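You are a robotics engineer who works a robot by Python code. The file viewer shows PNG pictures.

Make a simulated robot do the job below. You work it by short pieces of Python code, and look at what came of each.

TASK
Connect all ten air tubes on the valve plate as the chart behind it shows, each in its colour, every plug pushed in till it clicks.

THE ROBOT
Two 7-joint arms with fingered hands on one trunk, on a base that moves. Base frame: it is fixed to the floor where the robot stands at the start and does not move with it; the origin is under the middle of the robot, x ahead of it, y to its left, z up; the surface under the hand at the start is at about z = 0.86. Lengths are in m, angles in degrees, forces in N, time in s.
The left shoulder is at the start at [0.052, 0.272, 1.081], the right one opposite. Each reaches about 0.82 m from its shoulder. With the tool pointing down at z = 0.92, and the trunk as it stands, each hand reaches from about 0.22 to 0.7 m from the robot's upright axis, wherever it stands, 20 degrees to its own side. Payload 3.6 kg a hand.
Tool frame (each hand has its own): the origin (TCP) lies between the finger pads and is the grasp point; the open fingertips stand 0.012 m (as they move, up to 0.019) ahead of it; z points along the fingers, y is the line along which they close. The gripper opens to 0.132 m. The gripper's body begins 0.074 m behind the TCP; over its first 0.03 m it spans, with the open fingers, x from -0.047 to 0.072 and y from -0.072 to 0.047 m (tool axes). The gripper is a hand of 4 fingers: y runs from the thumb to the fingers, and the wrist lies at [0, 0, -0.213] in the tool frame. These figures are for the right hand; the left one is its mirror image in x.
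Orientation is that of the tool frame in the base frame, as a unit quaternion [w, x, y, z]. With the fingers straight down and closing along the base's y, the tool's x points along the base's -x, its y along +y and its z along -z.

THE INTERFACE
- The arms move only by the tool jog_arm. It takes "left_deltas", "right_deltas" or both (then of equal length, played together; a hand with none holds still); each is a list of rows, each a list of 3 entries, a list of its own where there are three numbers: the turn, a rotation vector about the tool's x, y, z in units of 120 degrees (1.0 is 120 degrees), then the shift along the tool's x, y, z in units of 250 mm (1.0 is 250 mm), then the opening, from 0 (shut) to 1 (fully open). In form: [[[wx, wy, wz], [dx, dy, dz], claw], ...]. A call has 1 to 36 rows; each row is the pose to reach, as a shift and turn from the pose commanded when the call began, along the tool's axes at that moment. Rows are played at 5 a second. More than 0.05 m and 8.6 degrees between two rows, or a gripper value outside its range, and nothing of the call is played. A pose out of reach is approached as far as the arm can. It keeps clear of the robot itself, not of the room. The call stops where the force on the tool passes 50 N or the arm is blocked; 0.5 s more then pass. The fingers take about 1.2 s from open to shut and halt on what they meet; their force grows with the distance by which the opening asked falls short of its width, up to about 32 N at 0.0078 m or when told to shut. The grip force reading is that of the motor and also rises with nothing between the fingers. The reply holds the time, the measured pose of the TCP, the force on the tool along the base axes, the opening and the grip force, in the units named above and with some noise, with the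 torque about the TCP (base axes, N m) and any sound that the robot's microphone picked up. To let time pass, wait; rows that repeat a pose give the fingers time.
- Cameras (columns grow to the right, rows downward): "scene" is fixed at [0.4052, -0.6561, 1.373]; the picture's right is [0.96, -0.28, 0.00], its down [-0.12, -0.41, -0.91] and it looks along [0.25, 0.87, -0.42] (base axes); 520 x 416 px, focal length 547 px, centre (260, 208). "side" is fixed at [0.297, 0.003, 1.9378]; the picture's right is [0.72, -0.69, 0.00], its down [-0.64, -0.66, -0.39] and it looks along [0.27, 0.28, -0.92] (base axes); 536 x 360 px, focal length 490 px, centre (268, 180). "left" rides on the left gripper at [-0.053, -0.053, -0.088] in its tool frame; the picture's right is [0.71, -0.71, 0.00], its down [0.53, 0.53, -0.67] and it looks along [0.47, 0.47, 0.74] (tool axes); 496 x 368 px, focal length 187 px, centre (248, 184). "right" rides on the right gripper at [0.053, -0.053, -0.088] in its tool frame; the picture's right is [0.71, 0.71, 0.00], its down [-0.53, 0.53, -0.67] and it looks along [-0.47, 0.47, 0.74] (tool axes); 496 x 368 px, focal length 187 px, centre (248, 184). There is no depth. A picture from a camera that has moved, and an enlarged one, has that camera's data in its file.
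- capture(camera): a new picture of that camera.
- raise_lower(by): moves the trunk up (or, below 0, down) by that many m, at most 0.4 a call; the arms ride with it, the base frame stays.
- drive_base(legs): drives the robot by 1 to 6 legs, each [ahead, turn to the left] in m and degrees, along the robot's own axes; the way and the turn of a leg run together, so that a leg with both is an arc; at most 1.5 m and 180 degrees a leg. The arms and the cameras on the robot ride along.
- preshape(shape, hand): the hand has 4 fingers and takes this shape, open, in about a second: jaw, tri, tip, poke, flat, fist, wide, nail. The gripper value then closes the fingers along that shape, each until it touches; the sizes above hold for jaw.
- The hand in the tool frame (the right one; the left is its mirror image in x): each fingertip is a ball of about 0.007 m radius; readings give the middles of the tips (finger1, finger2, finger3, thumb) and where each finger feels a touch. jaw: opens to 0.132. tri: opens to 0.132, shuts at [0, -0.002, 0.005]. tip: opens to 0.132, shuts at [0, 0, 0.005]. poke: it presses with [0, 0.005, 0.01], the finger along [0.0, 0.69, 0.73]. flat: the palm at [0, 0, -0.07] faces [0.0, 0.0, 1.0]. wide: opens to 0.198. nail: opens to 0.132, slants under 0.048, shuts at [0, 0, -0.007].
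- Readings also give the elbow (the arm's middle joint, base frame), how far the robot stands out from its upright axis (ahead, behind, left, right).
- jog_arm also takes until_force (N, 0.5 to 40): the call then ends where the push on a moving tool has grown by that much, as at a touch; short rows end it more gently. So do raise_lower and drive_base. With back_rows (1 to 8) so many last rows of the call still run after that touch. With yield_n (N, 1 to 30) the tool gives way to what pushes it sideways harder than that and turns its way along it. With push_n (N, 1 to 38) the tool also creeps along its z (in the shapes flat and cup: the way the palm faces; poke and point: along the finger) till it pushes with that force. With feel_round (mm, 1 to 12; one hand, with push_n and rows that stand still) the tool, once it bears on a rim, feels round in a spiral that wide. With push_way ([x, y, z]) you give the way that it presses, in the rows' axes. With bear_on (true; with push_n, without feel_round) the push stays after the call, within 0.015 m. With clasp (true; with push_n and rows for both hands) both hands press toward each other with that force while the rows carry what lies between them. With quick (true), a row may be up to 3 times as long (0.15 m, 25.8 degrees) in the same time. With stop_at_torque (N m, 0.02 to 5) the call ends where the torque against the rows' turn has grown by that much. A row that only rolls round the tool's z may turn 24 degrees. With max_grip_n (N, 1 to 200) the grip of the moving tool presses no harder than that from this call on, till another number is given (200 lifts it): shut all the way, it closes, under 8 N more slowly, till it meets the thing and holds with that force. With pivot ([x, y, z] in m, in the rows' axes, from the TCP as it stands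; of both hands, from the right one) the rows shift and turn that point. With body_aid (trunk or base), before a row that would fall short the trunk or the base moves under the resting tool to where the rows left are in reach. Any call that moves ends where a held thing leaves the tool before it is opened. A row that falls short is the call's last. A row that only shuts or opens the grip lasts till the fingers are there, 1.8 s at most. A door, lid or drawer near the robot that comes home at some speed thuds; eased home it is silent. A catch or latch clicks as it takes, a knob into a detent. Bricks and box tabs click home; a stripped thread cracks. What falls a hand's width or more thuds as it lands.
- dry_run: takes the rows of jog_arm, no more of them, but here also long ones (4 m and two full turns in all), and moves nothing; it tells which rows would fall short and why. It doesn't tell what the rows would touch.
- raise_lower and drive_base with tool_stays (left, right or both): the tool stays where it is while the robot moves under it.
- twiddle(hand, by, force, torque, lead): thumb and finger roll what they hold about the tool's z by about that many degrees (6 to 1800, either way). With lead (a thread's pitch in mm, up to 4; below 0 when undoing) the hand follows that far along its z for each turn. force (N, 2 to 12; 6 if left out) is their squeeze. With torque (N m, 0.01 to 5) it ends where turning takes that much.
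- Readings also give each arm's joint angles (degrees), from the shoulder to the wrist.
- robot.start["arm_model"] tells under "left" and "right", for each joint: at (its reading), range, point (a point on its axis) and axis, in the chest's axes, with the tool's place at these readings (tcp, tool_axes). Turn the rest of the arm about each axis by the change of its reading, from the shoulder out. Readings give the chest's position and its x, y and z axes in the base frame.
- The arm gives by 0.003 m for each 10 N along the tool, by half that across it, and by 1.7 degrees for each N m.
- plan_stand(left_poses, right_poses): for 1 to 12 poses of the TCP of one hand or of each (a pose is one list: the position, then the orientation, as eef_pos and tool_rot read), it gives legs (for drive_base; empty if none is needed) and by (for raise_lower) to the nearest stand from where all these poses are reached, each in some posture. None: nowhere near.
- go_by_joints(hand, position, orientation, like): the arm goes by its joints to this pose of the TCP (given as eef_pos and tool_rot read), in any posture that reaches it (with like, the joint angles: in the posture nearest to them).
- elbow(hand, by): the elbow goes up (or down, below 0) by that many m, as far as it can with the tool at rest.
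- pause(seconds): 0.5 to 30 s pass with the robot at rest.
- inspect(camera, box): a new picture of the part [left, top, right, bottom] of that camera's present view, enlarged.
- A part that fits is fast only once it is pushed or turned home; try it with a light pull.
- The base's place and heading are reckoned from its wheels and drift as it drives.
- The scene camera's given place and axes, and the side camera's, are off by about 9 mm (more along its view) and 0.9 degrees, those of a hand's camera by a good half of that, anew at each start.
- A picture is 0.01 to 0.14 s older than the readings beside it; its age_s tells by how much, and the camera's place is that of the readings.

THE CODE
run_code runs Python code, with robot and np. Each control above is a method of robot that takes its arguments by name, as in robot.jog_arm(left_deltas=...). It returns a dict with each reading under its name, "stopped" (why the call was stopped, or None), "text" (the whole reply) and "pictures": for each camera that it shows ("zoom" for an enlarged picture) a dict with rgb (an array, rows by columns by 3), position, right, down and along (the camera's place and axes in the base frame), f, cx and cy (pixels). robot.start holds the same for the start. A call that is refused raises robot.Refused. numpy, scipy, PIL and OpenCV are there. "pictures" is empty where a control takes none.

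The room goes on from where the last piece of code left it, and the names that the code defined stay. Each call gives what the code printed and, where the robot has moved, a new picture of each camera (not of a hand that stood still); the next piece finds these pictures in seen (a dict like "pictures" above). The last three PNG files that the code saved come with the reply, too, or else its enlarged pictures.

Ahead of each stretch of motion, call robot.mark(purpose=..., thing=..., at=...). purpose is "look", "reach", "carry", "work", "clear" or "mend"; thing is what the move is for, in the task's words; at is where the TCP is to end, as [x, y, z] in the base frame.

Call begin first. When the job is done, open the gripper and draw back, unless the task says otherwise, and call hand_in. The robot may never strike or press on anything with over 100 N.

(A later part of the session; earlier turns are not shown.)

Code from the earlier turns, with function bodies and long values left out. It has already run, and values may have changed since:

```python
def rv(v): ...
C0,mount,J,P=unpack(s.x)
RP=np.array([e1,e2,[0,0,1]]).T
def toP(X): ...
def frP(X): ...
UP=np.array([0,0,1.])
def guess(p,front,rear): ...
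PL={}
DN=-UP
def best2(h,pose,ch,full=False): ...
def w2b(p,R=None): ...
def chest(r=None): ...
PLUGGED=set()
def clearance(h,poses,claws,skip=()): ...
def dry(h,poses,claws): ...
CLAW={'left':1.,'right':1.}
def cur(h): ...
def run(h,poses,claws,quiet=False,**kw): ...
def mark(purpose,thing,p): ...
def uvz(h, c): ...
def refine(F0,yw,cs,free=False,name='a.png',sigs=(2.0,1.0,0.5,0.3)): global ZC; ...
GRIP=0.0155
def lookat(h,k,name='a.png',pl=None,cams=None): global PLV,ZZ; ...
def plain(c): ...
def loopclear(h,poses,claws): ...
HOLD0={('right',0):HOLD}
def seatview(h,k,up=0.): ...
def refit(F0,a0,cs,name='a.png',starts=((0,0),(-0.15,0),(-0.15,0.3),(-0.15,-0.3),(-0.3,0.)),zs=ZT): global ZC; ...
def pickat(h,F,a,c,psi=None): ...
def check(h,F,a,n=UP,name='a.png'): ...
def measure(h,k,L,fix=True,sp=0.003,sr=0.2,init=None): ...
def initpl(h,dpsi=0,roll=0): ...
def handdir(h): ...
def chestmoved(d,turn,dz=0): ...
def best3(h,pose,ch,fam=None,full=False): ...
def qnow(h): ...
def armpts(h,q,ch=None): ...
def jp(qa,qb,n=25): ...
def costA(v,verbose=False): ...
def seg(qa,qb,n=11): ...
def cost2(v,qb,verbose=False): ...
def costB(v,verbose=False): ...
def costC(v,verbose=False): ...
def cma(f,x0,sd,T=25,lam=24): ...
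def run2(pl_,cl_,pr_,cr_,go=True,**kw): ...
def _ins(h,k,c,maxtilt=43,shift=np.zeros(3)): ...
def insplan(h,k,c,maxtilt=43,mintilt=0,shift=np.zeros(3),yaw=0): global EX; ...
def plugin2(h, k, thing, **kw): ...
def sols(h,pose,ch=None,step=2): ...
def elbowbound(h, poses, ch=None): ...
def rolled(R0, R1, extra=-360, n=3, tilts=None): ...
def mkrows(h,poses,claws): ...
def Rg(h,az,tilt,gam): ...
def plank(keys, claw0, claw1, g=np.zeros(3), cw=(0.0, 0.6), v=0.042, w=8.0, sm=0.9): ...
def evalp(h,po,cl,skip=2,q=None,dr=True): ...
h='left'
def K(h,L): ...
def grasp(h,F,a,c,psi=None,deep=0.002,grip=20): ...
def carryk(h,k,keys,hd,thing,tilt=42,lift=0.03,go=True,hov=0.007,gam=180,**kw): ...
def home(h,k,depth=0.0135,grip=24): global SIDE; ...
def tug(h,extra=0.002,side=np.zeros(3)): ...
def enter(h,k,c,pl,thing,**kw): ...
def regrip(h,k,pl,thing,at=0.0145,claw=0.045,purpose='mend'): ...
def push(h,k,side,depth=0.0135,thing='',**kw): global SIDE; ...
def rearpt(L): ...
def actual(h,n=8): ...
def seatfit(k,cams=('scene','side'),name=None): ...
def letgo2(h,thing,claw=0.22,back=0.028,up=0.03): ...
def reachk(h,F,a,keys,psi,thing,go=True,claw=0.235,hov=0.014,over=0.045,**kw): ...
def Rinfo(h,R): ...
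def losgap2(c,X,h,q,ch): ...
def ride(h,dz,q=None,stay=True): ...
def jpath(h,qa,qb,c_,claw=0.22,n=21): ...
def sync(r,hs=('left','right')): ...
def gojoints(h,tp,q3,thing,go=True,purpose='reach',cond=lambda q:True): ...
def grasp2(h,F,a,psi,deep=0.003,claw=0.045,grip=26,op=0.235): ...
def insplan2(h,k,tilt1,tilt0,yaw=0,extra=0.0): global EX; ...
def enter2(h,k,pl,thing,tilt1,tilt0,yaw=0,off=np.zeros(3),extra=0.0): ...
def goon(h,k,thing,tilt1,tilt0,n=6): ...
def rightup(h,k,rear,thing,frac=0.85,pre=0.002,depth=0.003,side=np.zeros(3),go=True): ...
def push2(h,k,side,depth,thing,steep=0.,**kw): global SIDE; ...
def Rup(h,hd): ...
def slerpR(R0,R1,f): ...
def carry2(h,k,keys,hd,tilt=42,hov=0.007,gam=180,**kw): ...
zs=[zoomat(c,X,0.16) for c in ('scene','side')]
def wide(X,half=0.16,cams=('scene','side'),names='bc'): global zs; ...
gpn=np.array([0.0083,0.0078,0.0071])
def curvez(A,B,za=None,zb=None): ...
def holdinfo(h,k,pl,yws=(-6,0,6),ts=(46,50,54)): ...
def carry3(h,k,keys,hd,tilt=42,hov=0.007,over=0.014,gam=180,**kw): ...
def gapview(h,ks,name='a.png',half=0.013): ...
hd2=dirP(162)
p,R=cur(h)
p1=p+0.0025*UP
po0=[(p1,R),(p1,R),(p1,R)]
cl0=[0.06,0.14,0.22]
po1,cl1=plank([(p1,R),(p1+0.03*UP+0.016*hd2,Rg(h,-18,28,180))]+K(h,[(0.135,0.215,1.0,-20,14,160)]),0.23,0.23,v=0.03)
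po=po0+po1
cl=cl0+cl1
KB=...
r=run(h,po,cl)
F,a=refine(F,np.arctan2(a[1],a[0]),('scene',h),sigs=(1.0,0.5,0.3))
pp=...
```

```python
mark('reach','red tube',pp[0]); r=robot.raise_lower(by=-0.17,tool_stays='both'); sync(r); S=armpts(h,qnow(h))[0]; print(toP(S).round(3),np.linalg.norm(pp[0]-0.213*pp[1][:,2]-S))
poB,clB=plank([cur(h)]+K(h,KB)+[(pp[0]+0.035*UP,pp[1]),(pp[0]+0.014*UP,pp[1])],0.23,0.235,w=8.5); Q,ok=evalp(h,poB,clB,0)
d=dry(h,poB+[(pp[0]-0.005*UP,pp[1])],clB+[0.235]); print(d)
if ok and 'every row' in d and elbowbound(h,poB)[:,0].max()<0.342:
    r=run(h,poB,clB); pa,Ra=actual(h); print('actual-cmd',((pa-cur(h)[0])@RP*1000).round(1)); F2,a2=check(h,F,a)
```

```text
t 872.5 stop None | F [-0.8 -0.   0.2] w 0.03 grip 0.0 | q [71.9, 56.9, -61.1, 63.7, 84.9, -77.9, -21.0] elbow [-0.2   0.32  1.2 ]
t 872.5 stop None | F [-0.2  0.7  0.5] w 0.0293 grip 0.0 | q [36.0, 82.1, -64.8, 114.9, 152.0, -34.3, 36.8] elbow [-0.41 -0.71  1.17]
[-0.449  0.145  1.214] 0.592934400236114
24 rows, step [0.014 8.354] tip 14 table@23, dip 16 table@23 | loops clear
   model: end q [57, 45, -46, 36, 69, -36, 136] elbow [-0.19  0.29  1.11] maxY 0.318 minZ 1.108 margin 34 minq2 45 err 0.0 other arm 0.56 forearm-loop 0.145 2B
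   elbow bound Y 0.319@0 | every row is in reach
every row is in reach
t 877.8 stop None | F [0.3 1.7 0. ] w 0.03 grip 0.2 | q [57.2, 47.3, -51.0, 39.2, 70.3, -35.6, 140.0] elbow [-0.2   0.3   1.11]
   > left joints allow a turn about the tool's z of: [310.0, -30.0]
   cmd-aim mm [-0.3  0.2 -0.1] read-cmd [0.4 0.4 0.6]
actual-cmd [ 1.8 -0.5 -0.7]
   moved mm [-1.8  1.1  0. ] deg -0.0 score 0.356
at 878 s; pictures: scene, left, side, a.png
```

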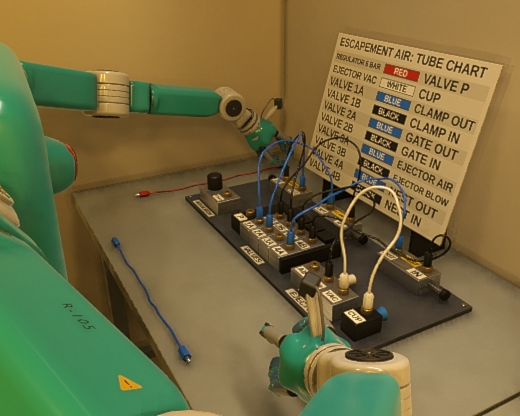

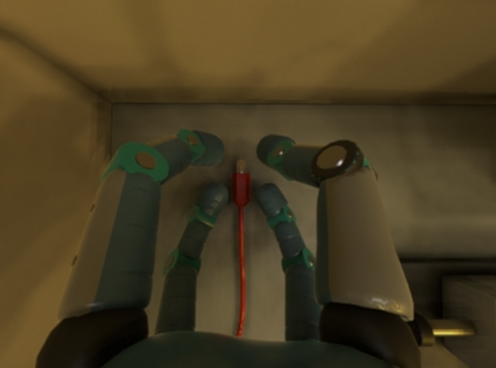

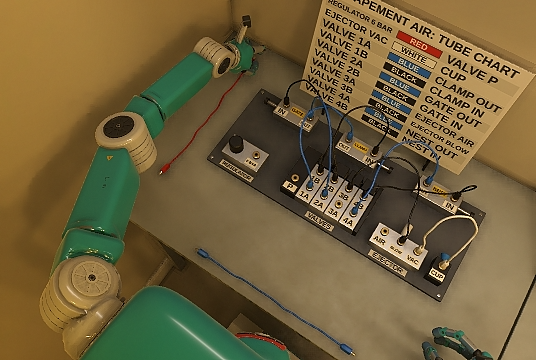

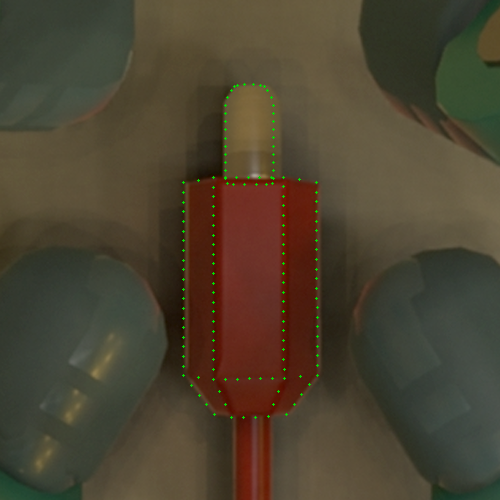

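```python
F,a=F2,a2; r=grasp2(h,F-0.001*a,a,45,deep=0.003,claw=0.05,grip=26,op=0.225); HOLD=HOLD0[(h,0)]; k='P'
p,R=cur(h); S=armpts(h,qnow(h))[0]; W=p-0.213*R[:,2]; print(np.linalg.norm(W-S),toP(S).round(3))
chH=chestmoved(-0.007,0,0.15)
for hd in (150,160,170,180):
    for t in (50,):
      R1=Rg(h,hd-180,t,180); pq=(P[k]+0.0125*UP-R1@gpn,R1); print(hd,t,clearance(h,[pq],[0],skip=(k,)),'|',loopclear(h,[pq],[0]),'|',best2(h,w2b(*pq),chH,True),elbowbound(h,[pq],chH).round(3))
for hd in (180,195,210):
    for t in (50,):
      R1=Rg(h,hd-180,t,180); pq=(P['REG']+0.0125*UP-R1@gpn,R1); print('REG',hd,t,clearance(h,[pq],[0],skip=('REG',)),'|',loopclear(h,[pq],[0]),'|',best3(h,pq,chH,full=True),elbowbound(h,[pq],chH).round(3))
```

```text
t 894.7 stop None | F [ 1.7 -0.8  2.9] w 0.023 grip 26.2 | q [55.6, 46.0, -50.2, 37.7, 70.8, -32.9, 138.5] elbow [-0.2  0.3  1.1]
   > left_touch: [-, [0.0042, 0.0108, 0.0078], [0.011, 0.0031, 0.0079], -]
   > left joints allow a turn about the tool's z of: [310.0, -40.0]
   cmd-aim mm [ 0.2  0.1 -0.2] read-cmd [-0.2 -0.5  0.4]
   tips [[-0.0003, -0.0003, -0.0051], [0.0006, 0.0126, 0.0025], [0.013, -0.0005, 0.0027], [-0.0004, -0.0081, -0.0005]]
0.5884562813899429 [-0.45   0.146  1.206]
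150 50 tip 3 P@0, dip 4 block@0, mid 12 block@0 | loops clear | (44, array([  7,  25, -24,  99,  24, -44, -44]), array([-0.41,  0.26,  1.06])) [[0.347 1.043]]
160 50 tip 3 P@0, dip 4 block@0, mid 12 block@0 | loops clear | (42, array([ 10,  29, -34, 101,   6, -46, -15]), array([-0.4 ,  0.28,  1.07])) [[0.334 1.042]]
170 50 tip 3 P@0, dip 4 block@0, mid 10 block@0 | 1A loop 16 mid@0 | (42, array([  9,  23, -34, 102,  -7, -53,  -4]), array([-0.4 ,  0.25,  1.06])) [[0.316 1.042]]
180 50 tip 3 P@0, dip 4 block@0, mid 8 block@0, pip 19 block@0 | 1A loop 11 mid@0 | (43, array([ 15,  26, -44, 101, -14, -63,  17]), array([-0.37,  0.26,  1.07])) [[0.294 1.042]]
REG 180 50 tip 3 REG@0, dip 4 block@0, mid 9 block@0 | loops clear | (40, [0, 20, -16, 104, -3, -51, -15], [-0.45, 0.25, 1.05]) [[0.366 1.042]]
REG 195 50 tip 3 REG@0, dip 4 block@0, mid 12 block@0 | loops clear | (42, [4, 20, -24, 102, -19, -62, 9], [-0.43, 0.24, 1.05]) [[0.336 1.042]]
REG 210 50 tip 3 REG@0, dip 4 block@0, mid 14 block@0 | loops clear | (37, [11, 20, -32, 97, -25, -77, 28], [-0.39, 0.23, 1.06]) [[0.301 1.043]]
at 896 s; pictures: scene, left, side, a.png
```

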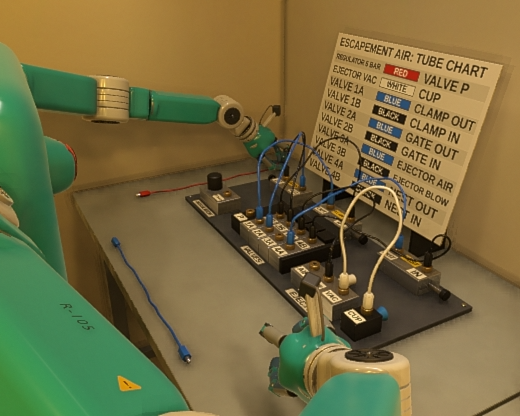

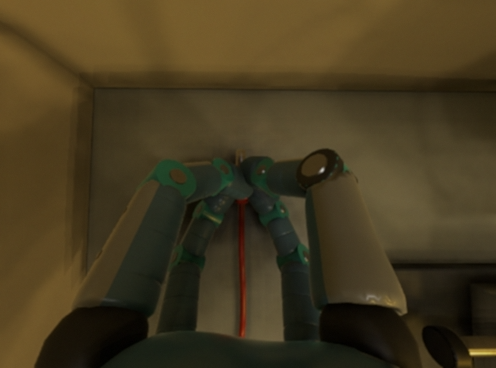

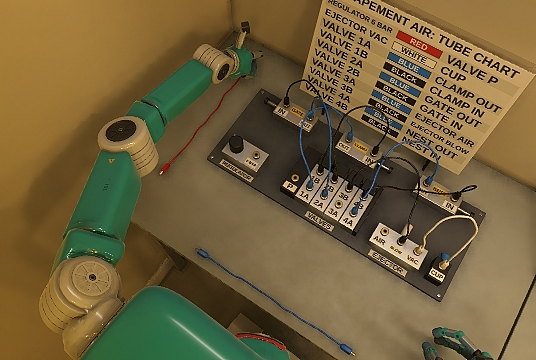

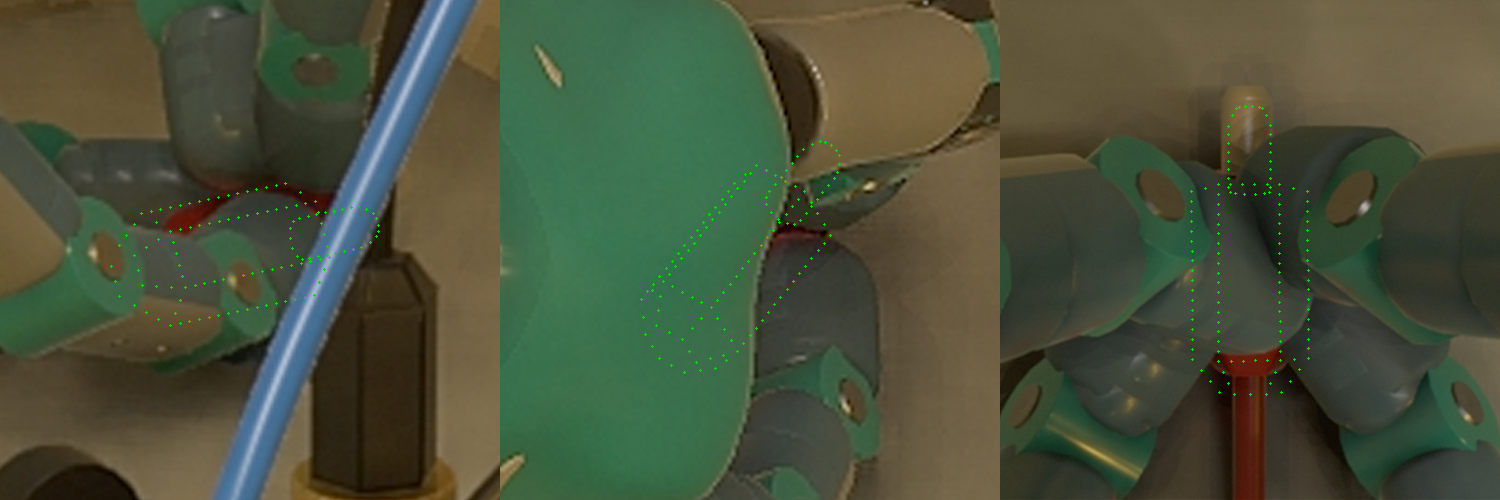

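```python
mark('carry','red tube to VALVE P',p+0.165*UP)
r=robot.raise_lower(by=0.165,tool_stays='right'); sync(r); print(r['stopped'],toP(cur(h)[0]).round(4),Rinfo(h,cur(h)[1]),toP(armpts(h,qnow(h))[0]).round(3),r['left_fingertips'])
KC=[(0.19,0.28,1.055,5,22,35),(0.07,0.195,1.05,90,3,160),(-0.04,0.09,1.02,110,6,220),(-0.098,-0.03,0.985,0,4,145),(-0.10,-0.065,0.972,0,14,165),(-0.078,-0.005,0.965,-4,27,178),(-0.03,0.035,0.955,-8,38,180)]
po,cl=carry3(h,k,KC,172,tilt=46,w=8.5,over=0.016); Q,ok=evalp(h,po,cl); print(np.degrees(Q[::3]).round().astype(int)); print(elbowbound(h,po)[:,0].round(3))
```

```text
t 899.7 stop None | F [-0.6 -1.1 -1. ] w 0.023 grip 26.4 | q [50.0, 34.4, -9.0, 33.8, 42.5, -42.5, 124.5] elbow [-0.21  0.27  1.23]
   > left_touch: [-, [0.003, 0.0108, 0.0077], [0.0112, 0.0036, 0.007], -]
t 899.7 stop None | F [ 0.7 -0.1  0.5] w 0.0293 grip 0.1 | q [25.4, 60.6, -66.7, 87.8, 150.4, -39.8, 19.1] elbow [-0.39 -0.67  1.22]
   > left_touch: [-, [0.003, 0.0108, 0.0077], [0.0112, 0.0036, 0.007], -]
None [0.2333 0.3217 1.0415] [  0.  45. 360.] [-0.454  0.148  1.372] [[-0.0003, -0.0003, -0.0051], [0.0, 0.0131, 0.0015], [0.013, -0.0005, 0.0027], [-0.0004, -0.0081, -0.0005]]
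33 rows, step [0.028 8.365] tip 17 P@30, dip 18 1A@30 | 1A loop 9 mid@32
   model: end q [53, 45, -94, 103, 2, -60, 58] elbow [-0.21  0.3   1.24] maxY 0.307 minZ 1.234 margin 14 minq2 33 err 0.0 other arm 0.34 forearm-loop 0.164 1A
   elbow bound Y 0.320@30 | every row is in reach
[[  50   35  -10   36   42  -46  124]
 [  51   39  -18   45   44  -65  116]
 [  52   41  -24   54   47  -81  105]
 [  51   42  -30   64   53  -94   95]
 [  50   43  -37   75   59 -101   88]
 [  49   44  -45   89   62 -101   84]
 [  51   43  -55   99   64  -97   78]
 [  55   38  -66  103   61  -90   72]
 [  60   33  -77  106   53  -84   64]
 [  61   40  -87  114   37  -77   55]
 [  57   48  -94  110   11  -63   55]]
[0.299 0.306 0.31  0.311 0.31  0.311 0.315 0.318 0.319 0.319 0.317 0.317
 0.319 0.32  0.319 0.317 0.312 0.306 0.298 0.289 0.278 0.266 0.254 0.242
 0.234 0.236 0.252 0.274 0.295 0.312 0.32  0.317 0.312]
at 902 s; pictures: scene, left, side
```

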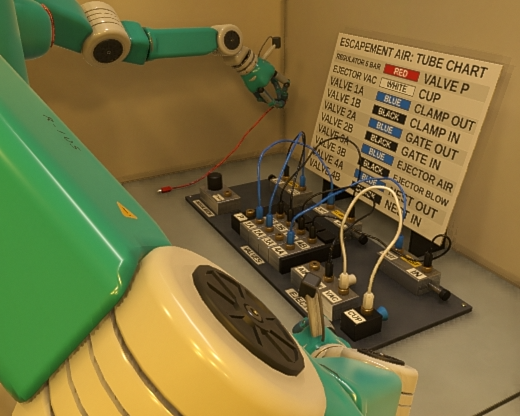

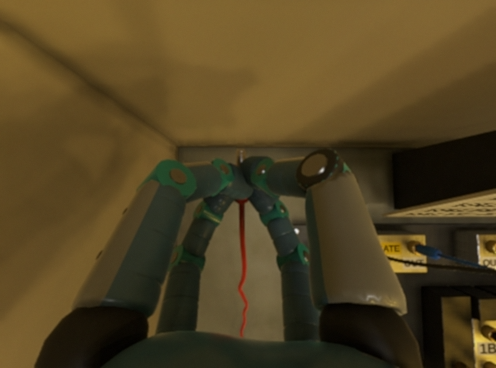

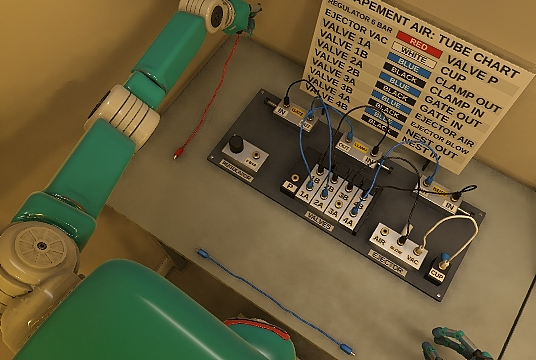

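```python
KC=[(0.195,0.285,1.095,5,24,35),(0.07,0.205,1.14,90,2,160),(-0.05,0.10,1.11,115,6,228),(-0.105,-0.02,1.02,0,4,145),(-0.105,-0.06,0.975,0,14,165),(-0.08,-0.005,0.963,-4,27,178),(-0.03,0.035,0.955,-8,38,180)]
po,cl=carry3(h,k,KC,172,tilt=46,w=8.5,over=0.016); Q,ok=evalp(h,po,cl); print(np.degrees(Q[::3]).round().astype(int)); print(elbowbound(h,po)[:,0].round(3))
```

```text
34 rows, step [0.029 8.038] tip 17 P@31, dip 18 1A@31 | 1A loop 9 mid@33
   model: end q [56, 45, -98, 103, 2, -60, 61] elbow [-0.21  0.3   1.25] maxY 0.317 minZ 1.234 margin 4 minq2 35 err 0.0 other arm 0.35 forearm-loop 0.164 1A
   elbow bound Y 0.336@14 | every row is in reach
[[  50   35  -10   37   42  -46  124]
 [  51   40  -16   48   43  -67  117]
 [  54   43  -21   57   47  -86  106]
 [  55   45  -25   66   55 -101   96]
 [  56   47  -31   77   63 -111   89]
 [  54   49  -38   92   70 -111   85]
 [  56   49  -48  104   73 -107   80]
 [  58   44  -61  109   69  -95   75]
 [  62   38  -75  109   60  -85   69]
 [  64   38  -87  112   44  -78   61]
 [  63   47  -96  114   21  -67   56]
 [  56   45  -98  103    2  -60   61]]
[0.301 0.311 0.317 0.32  0.32  0.322 0.326 0.33  0.331 0.331 0.33  0.33
 0.332 0.334 0.336 0.335 0.333 0.329 0.322 0.313 0.303 0.291 0.278 0.264
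 0.251 0.241 0.241 0.256 0.276 0.296 0.313 0.32  0.317 0.312]
at 904 s; pictures: scene, side
```

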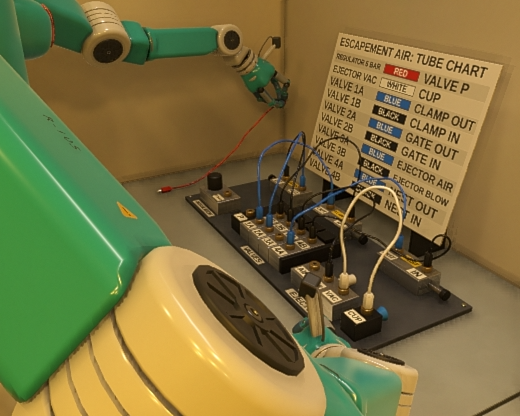

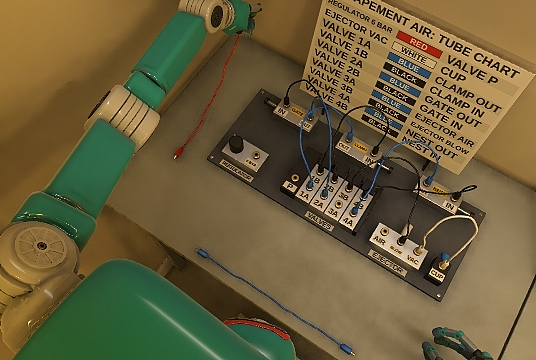

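```python
KC=[(0.195,0.285,1.09,5,25,35),(0.075,0.20,1.128,20,2,90),(-0.045,0.09,1.098,115,3,228),(-0.105,-0.025,1.015,0,5,145),(-0.105,-0.06,0.975,0,14,165),(-0.08,-0.005,0.963,-4,27,178),(-0.03,0.035,0.955,-8,38,180)]
po,cl=carry3(h,k,KC,172,tilt=46,w=8.5,over=0.016); Q,ok=evalp(h,po,cl)
if ok and elbowbound(h,po)[:,0].max()<0.342:
    mark('carry','red tube to VALVE P',po[-1][0]); r=run(h,po,cl); print('   tips',r[h+'_fingertips']); pa,Ra=actual(h); print('actual-cmd',((pa-cur(h)[0])@RP*1000).round(1)); lookat(h,k); wide(frP((-0.05,0.17,0.9)),0.18)
```

```text
34 rows, step [0.029 8.005] tip 17 P@31, dip 18 1A@31 | 1A loop 9 mid@33
   model: end q [56, 45, -97, 103, 2, -60, 61] elbow [-0.21  0.3   1.25] maxY 0.317 minZ 1.233 margin 7 minq2 35 err 0.0 other arm 0.35 forearm-loop 0.164 1A
   elbow bound Y 0.337@14 | every row is in reach
t 913.4 stop None | F [-0.  -0.6 -0.1] w 0.0225 grip 26.1 | q [46.0, 45.2, -85.1, 103.2, 1.6, -60.0, 49.3] elbow [-0.24  0.31  1.21]
   > left_touch: [-, [0.0031, 0.011, 0.0066], [0.0106, 0.003, 0.0068], -]
   > left joints allow a turn about the tool's z of: [280.0, -220.0]
   cmd-aim mm [-0.   0.2 -0.1] read-cmd [-0.1  0.7 -1.2]
   tips [[0.0016, 0.0, -0.0049], [0.0, 0.0131, 0.0015], [0.0131, 0.0001, 0.0014], [-0.0004, -0.0081, -0.0005]]
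actual-cmd [ 0.2  0.8 -1.8]
at 913 s; pictures: scene, left, side, a.png, b.png, c.png
```

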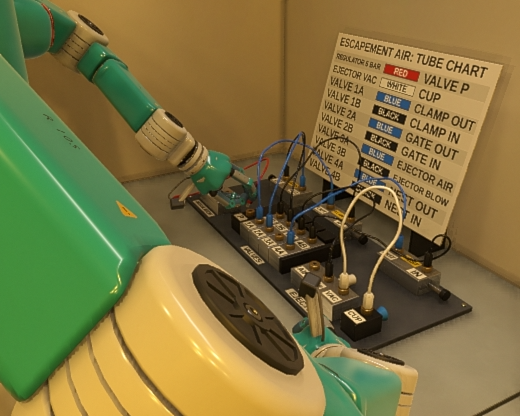

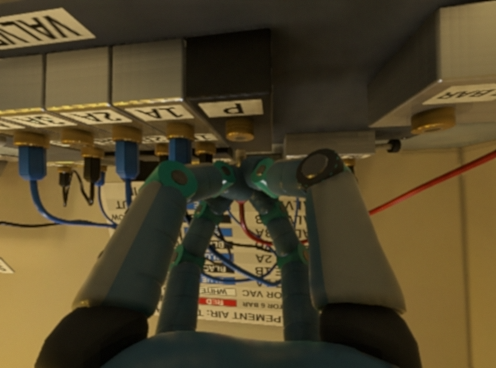

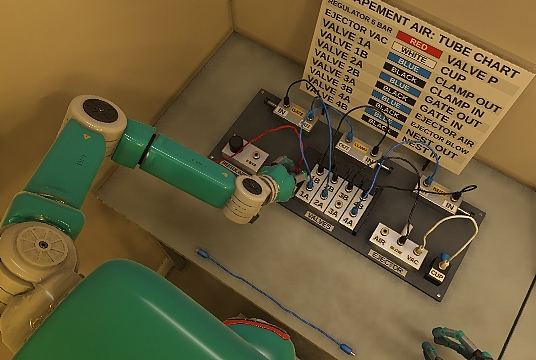

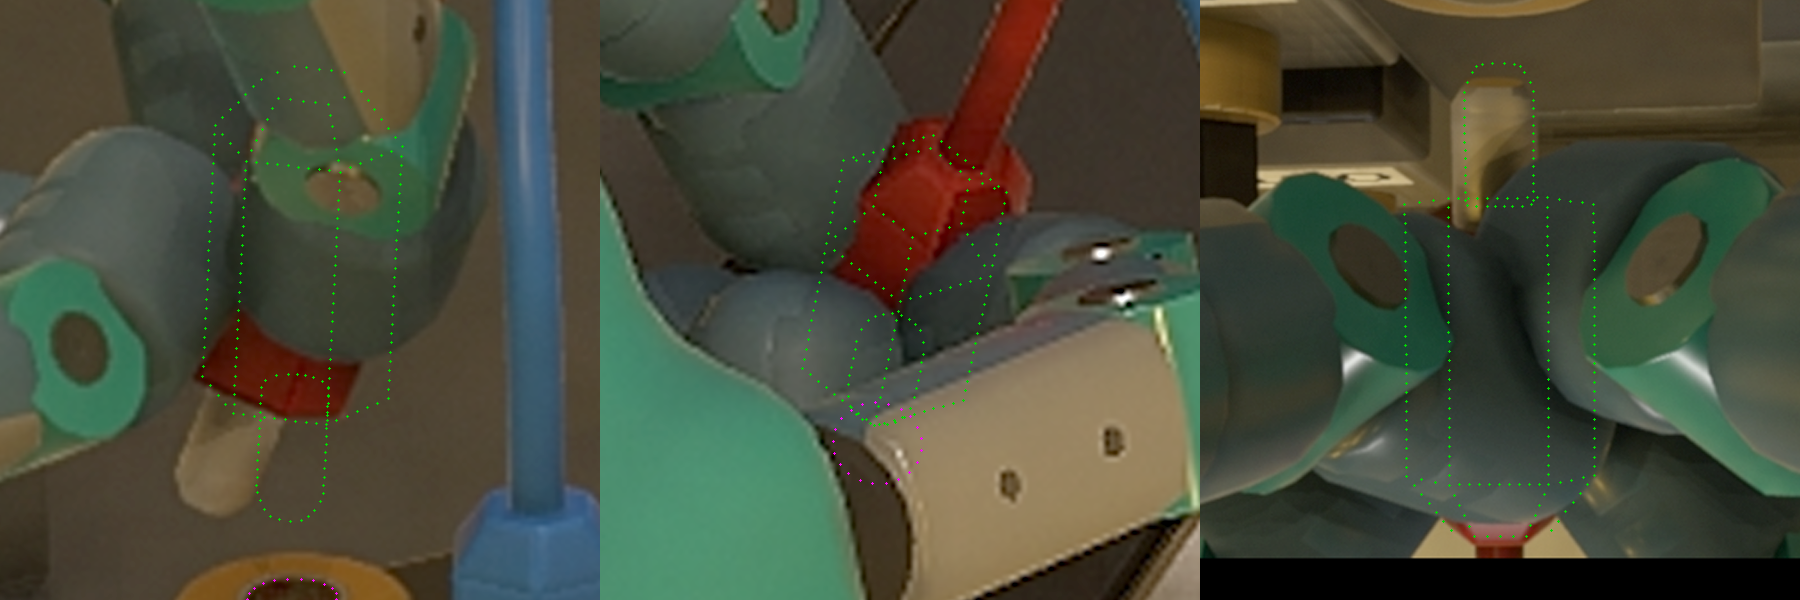

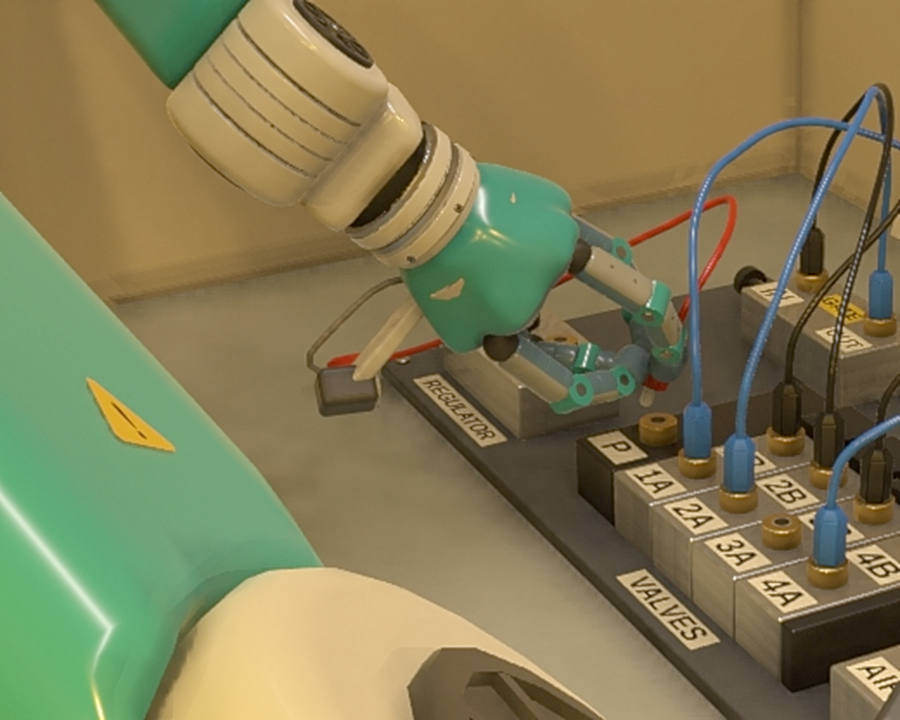

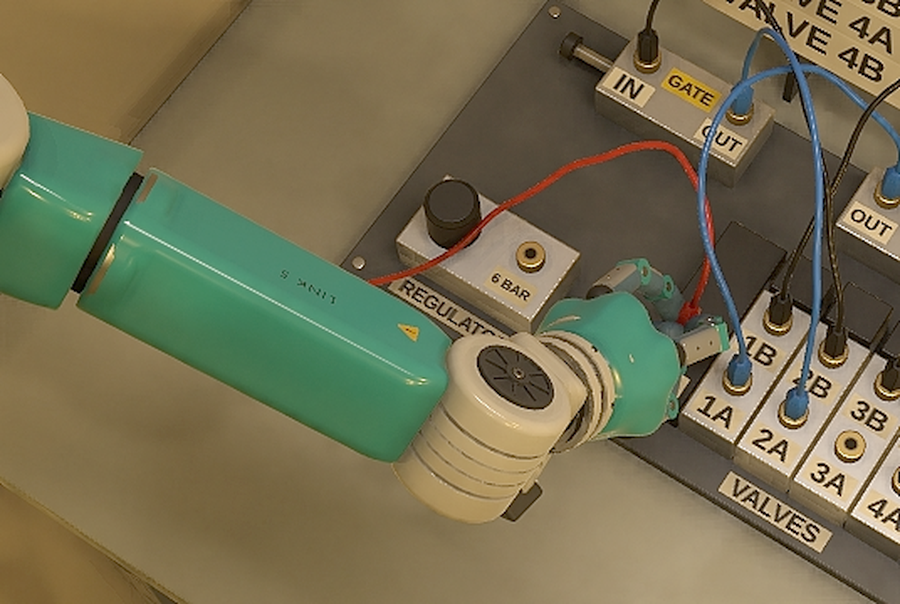

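```python
pl=measure(h,k,[('pinsil',(218,517)),('pinsil',(176,480)),('pinsil',(268,450)),('front',(196,381)),('front',(275,416)),('front',(342,413)),('rearc',(972,153)),('sil',(898,125)),('sil',(1030,185)),('pinsil',(1452,140)),('pinsil',(1534,115)),('pinsil',(1495,88)),('rear',(1475,543)),('rear',(1525,543))],init=initpl(h,16,0))
holdinfo(h,k,pl,(-10,0,6),(52,56,60))
```

```text
ports ['REG', 'P'] shift [ 0.9  0.4 -1.4] [ 0.9  0.7 -0.4] res px 0.2
res [ 0.1  0.4  0.3 -0.3 -0.1  0.2  0.3 -0.2  0.8 -0.3 -0.4 -0.1 -0.3  0.4
  0.3 -0.5 -0.1  0.5 -0.2  0.3] tip sd mm [0.3 0.3 0.2]
tip - port mm [-6.4  1.4  8.4] axis [-0.403  0.068 -0.913]
psi 70.1 side 0.6
0.025 [0.0078 0.0077 0.006 ] [0.0066 0.0066 0.0014] [ -8.  70. 179.]
-10 52 [-18.  52. 179.] tip 2 P@0, dip 5 block@0, mid 11 block@0 | 1A loop 19 mid@0
-10 56 [-18.  56. 179.] tip 1 P@0, dip 3 block@0, mid 9 block@0 | loops clear
-10 60 [-18.  60. 179.] tip 0 P@0, dip 1 block@0, mid 6 block@0, cam 18 table@0, pip 19 block@0 | loops clear
0 52 [ -8.  52. 179.] tip 2 P@0, dip 5 block@0, mid 9 block@0 | 1A loop 15 mid@0
0 56 [ -8.  56. 179.] tip 1 P@0, dip 3 block@0, mid 6 block@0, pip 18 block@0 | 1A loop 16 mid@0
0 60 [ -8.  60. 179.] tip 0 P@0, dip 1 block@0, mid 4 block@0, pip 16 block@0, cam 18 table@0 | 1A loop 18 mid@0
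6 52 [ -2.  52. 179.] tip 2 P@0, dip 5 block@0, mid 8 block@0, pip 19 block@0 | 1A loop 12 mid@0
6 56 [ -2.  56. 179.] tip 1 P@0, dip 3 block@0, mid 5 block@0, pip 16 block@0 | 1A loop 14 mid@0
6 60 [ -2.  60. 179.] tip 0 P@0, dip 1 block@0, mid 3 block@0, pip 14 block@0, cam 18 table@0 | 1A loop 15 mid@0
at 913 s; pictures: a.png
```

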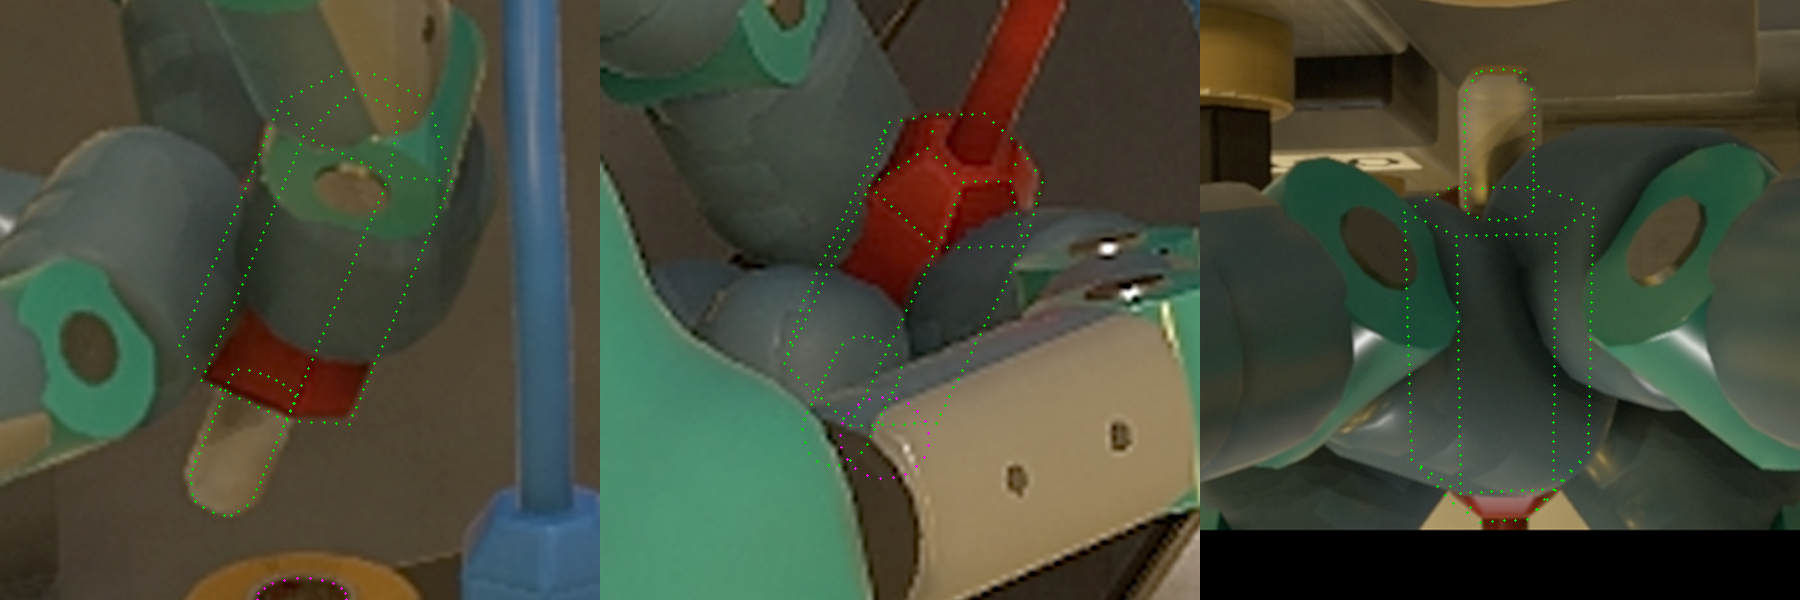

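```python
r=enter2(h,k,pl,'red tube plug into VALVE P',56,62,yaw=-4); pa,Ra=actual(h); print('actual-cmd',((pa-cur(h)[0])@RP*1000).round(1))
```

```text
lever 0.025 hand tilt 70.1 left to the hole 14.1
14 seated: tip 1 P@14, dip 3 block@14, mid 7 block@9, pip 17 block@8 | 1A loop 9 mid@0 | every row is in reach
t 916.6 stop stopped in row 14 (left hand): the held thing left the tool; the commanded pose is now the measured one | F [1.9 0.3 1.7] w 0.0224 grip 25.8 | q [37.8, 43.9, -84.6, 98.8, -24.2, -55.1, 59.6] elbow [-0.27  0.32  1.18]
   > left_touch: [-, [0.0027, 0.0116, 0.007], [0.0109, 0.0033, 0.0075], -]
   > left joints allow a turn about the tool's z of: [280.0, -230.0]
   > stopped in row 14 (left hand): the held thing left the tool; the commanded pose is now the measured one
   cmd-aim mm [ 1.4 -0.7  1.1] read-cmd [ 1.  -0.4  1.2]
F toward hand -1.8, sideways -0.7
actual-cmd [ 1.6  0.3 -0.9]
at 920 s; pictures: scene, left, side, a.png
```

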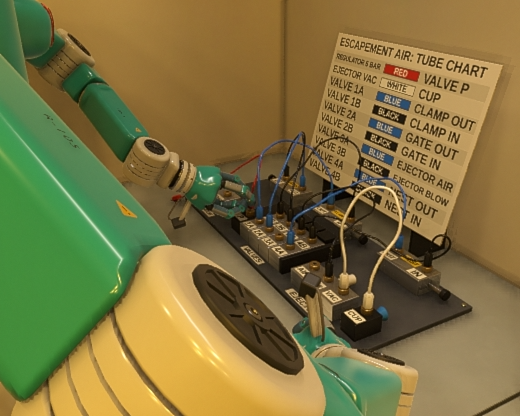

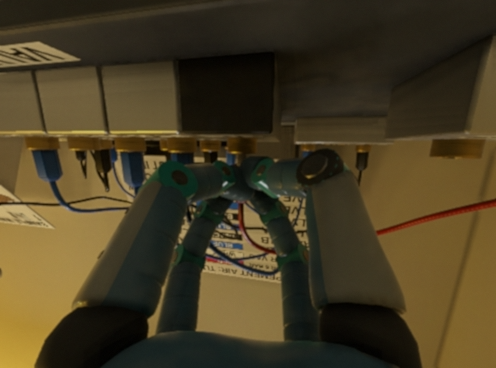

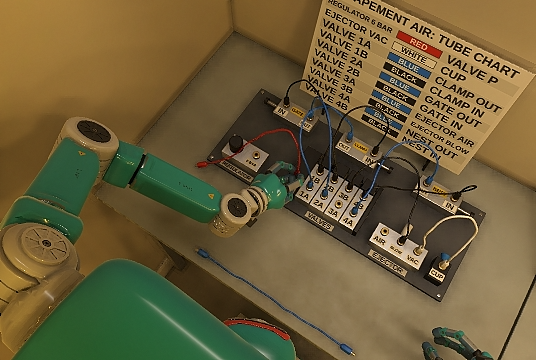

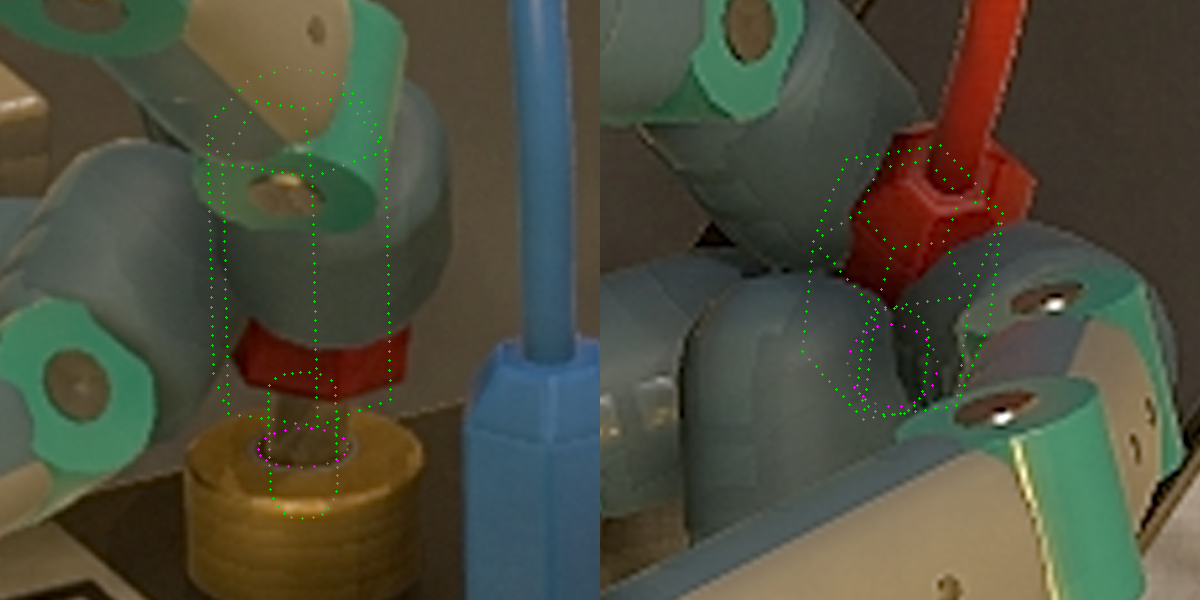

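```python
def push3(h,k,side,depth,thing,steep=0.,hold=3,**kw):
    p,R=cur(h); n=int(round(depth/0.0015)); u_,v_,z_=uvz(h,0); g=-0.0105*u_+0.007*z_; ax=np.cross(R[:,2],DN); ax/=np.linalg.norm(ax); po=[]
    for i in range(1,n+1):
        R_=rv(ax*np.radians(steep)*np.clip((i/n-0.4)/0.6,0,1))@R; po.append((p+R@g-R_@g-depth*(i/n)*UP+min(1,2*i/n)*side,R_))
    mark('work',thing,po[-1][0]); r=run(h,po+[po[-1]]*hold,[CLAW[h]]*(n+hold),until_force=24,**kw); print('   tips',r[h+'_fingertips'],'F toward hand %.1f'%(np.array(r[h+'_wrist_force'])@handdir(h))); return r
print(Rinfo(h,cur(h)[1])); CLAW[h]=0; r=push3(h,k,0.0028*handdir(h),0.014,'red tube plug into VALVE P',1,max_grip_n=200); seatview(h,k)
```

```text
[-12.  59. 179.]
t 922.9 stop stopped in row 12 (left hand): the held thing left the tool; the commanded pose is now the measured one | F [ 0.5 -0.8  3.1] w 0.0202 grip 32.2 | q [36.8, 43.1, -84.3, 97.3, -25.7, -54.7, 60.1] elbow [-0.28  0.31  1.18]
   > left_mean force: [2.97, 0.55, 13.92]
   > left_touch: [-, [0.0033, 0.011, 0.007], [0.0105, 0.0031, 0.0059], -]
   > right_mean force: [-0.03, -0.18, -0.2]
   > left joints allow a turn about the tool's z of: [280.0, -230.0]
   > heard: snap
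   > stopped in row 12 (left hand): the held thing left the tool; the commanded pose is now the measured one
   cmd-aim mm [ 3.1 -0.3  5.7] read-cmd [-1.1 -1.2  1.2]
   tips [[0.0143, 0.0002, -0.0148], [0.0, 0.0119, 0.0018], [0.0128, -0.0008, 0.0037], [0.0009, -0.002, -0.0045]] F toward hand -0.7
at 923 s; pictures: scene, left, side, a.png
```

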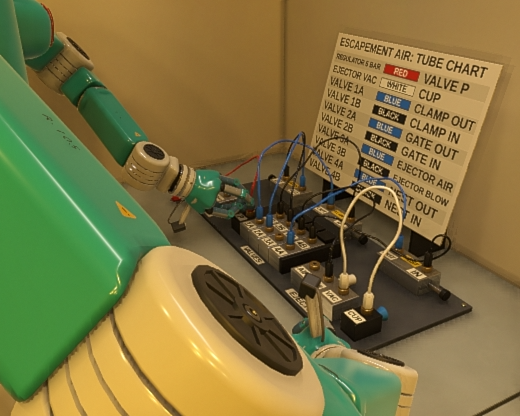

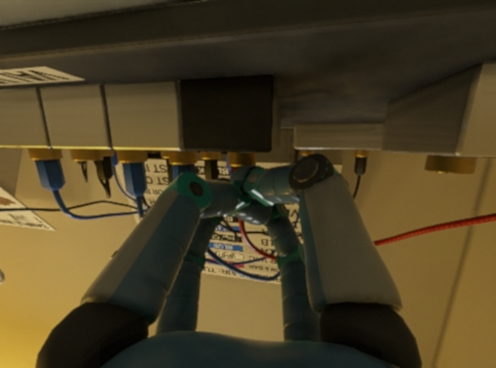

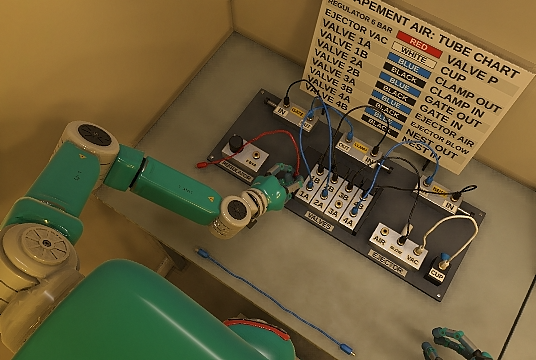

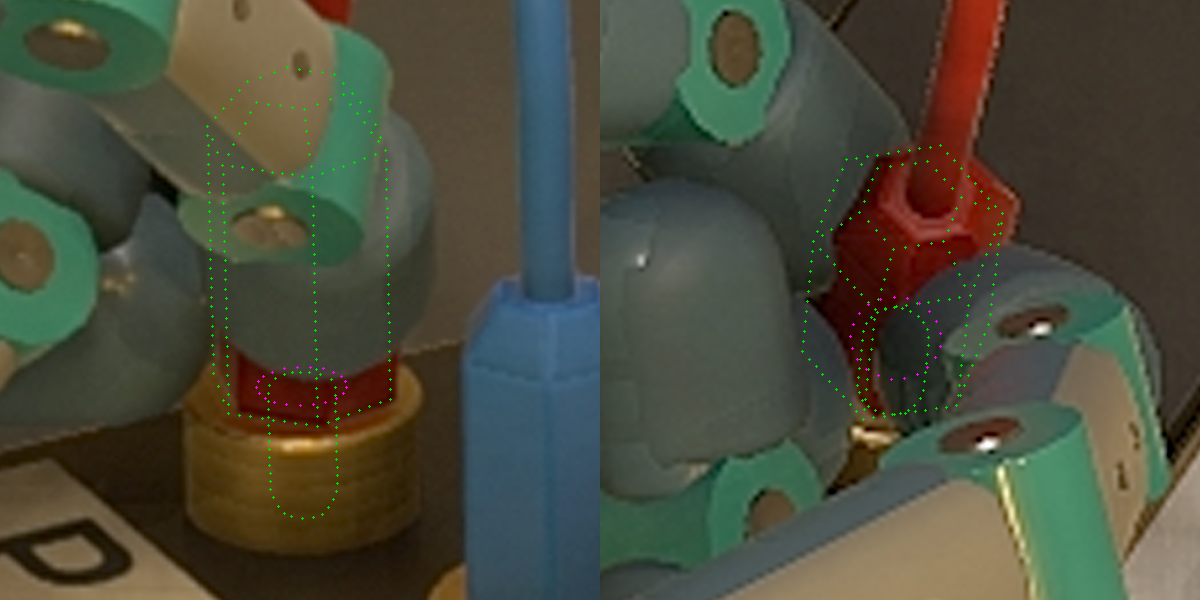

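```python
PLUGGED.add('P'); wide(frP((-0.04,0.2,0.88)),0.1); z=zs[1]
Ff,yw=guess(plain('side'),np.array([198.5,165.5]),np.array([207,163.3])); F,a,n=refit(Ff,np.array([np.cos(yw),np.sin(yw),0]),('side',))
for psi in (45,52,58):
  for yw in (0,-15,-25):
    a8=rv(UP*np.radians(yw))@a; F8=F-GRIP*a+GRIP*a8
    pp=pickat(h,F8,a8,0,psi); print(psi,yw,clearance(h,[pp],[0.225]),'|',best2(h,w2b(*pp),chest(),True),elbowbound(h,[pp]).round(3))
```

```text
front [-0.0847  0.2582  0.8665] yaw 122.2 pitch -23.5 roll -22.0 score 0.428
45 0 palm -14 block@0, prox -4 block@0, dip -3 block@0, tip 0 block@0, body 1 block@0, pip 2 block@0, mid 2 block@0 | (31, array([  64,   31, -114,   53,   89,  -84,  -59]), array([-0.18,  0.22,  1.25])) [[0.241 1.11 ]]
45 -15 pip -5 block@0, dip -3 block@0, prox -2 block@0, palm -2 block@0, tip -2 block@0, mid 2 block@0, body 12 block@0 | (32, array([  65,   34, -114,   65,   77,  -82,  -59]), array([-0.18,  0.23,  1.26])) [[0.263 1.088]]
45 -25 dip -3 block@0, tip -2 block@0, pip 0 block@0, mid 2 block@0, prox 4 block@0, palm 9 block@0 | (32, array([  65,   36, -114,   72,   68,  -81,  -60]), array([-0.18,  0.24,  1.26])) [[0.277 1.077]]
52 0 palm -7 block@0, dip -1 block@0, tip 0 block@0, prox 2 block@0, pip 4 block@0, mid 6 block@0, body 10 block@0 | (32, array([  66,   37, -114,   62,   89,  -77,  -56]), array([-0.18,  0.25,  1.27])) [[0.273 1.099]]
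52 -15 pip -5 block@0, tip -2 block@0, dip -1 block@0, palm 1 block@0, prox 3 block@0, mid 6 block@0, body 19 block@0 | (33, array([  61,   41, -104,   71,   70,  -81,  -60]), array([-0.19,  0.27,  1.26])) [[0.288 1.083]]
52 -25 tip -3 block@0, dip -1 block@0, pip 0 block@0, mid 6 block@0, prox 7 block@0, palm 10 block@0 | (34, array([  60,   43, -104,   77,   63,  -81,  -63]), array([-0.2 ,  0.28,  1.26])) [[0.299 1.074]]
58 0 palm -0 block@0, dip -0 block@0, tip 0 block@0, pip 5 block@0, prox 7 block@0, mid 8 block@0, body 17 block@0 | (38, array([  62,   43, -104,   68,   81,  -76,  -55]), array([-0.19,  0.28,  1.27])) [[0.297 1.092]]
58 -15 pip -3 block@0, tip -2 block@0, dip -0 block@0, palm 6 block@0, prox 7 block@0, mid 8 block@0 | (39, array([  62,   45, -104,   76,   71,  -75,  -60]), array([-0.2 ,  0.29,  1.27])) [[0.308 1.08 ]]
58 -25 tip -3 block@0, dip -0 block@0, pip 1 block@0, mid 8 block@0, prox 11 block@0, palm 13 block@0 | (40, array([  61,   47, -104,   80,   64,  -75,  -64]), array([-0.2 ,  0.3 ,  1.27])) [[0.317 1.073]]
at 923 s; pictures: b.png, c.png, a.png
```

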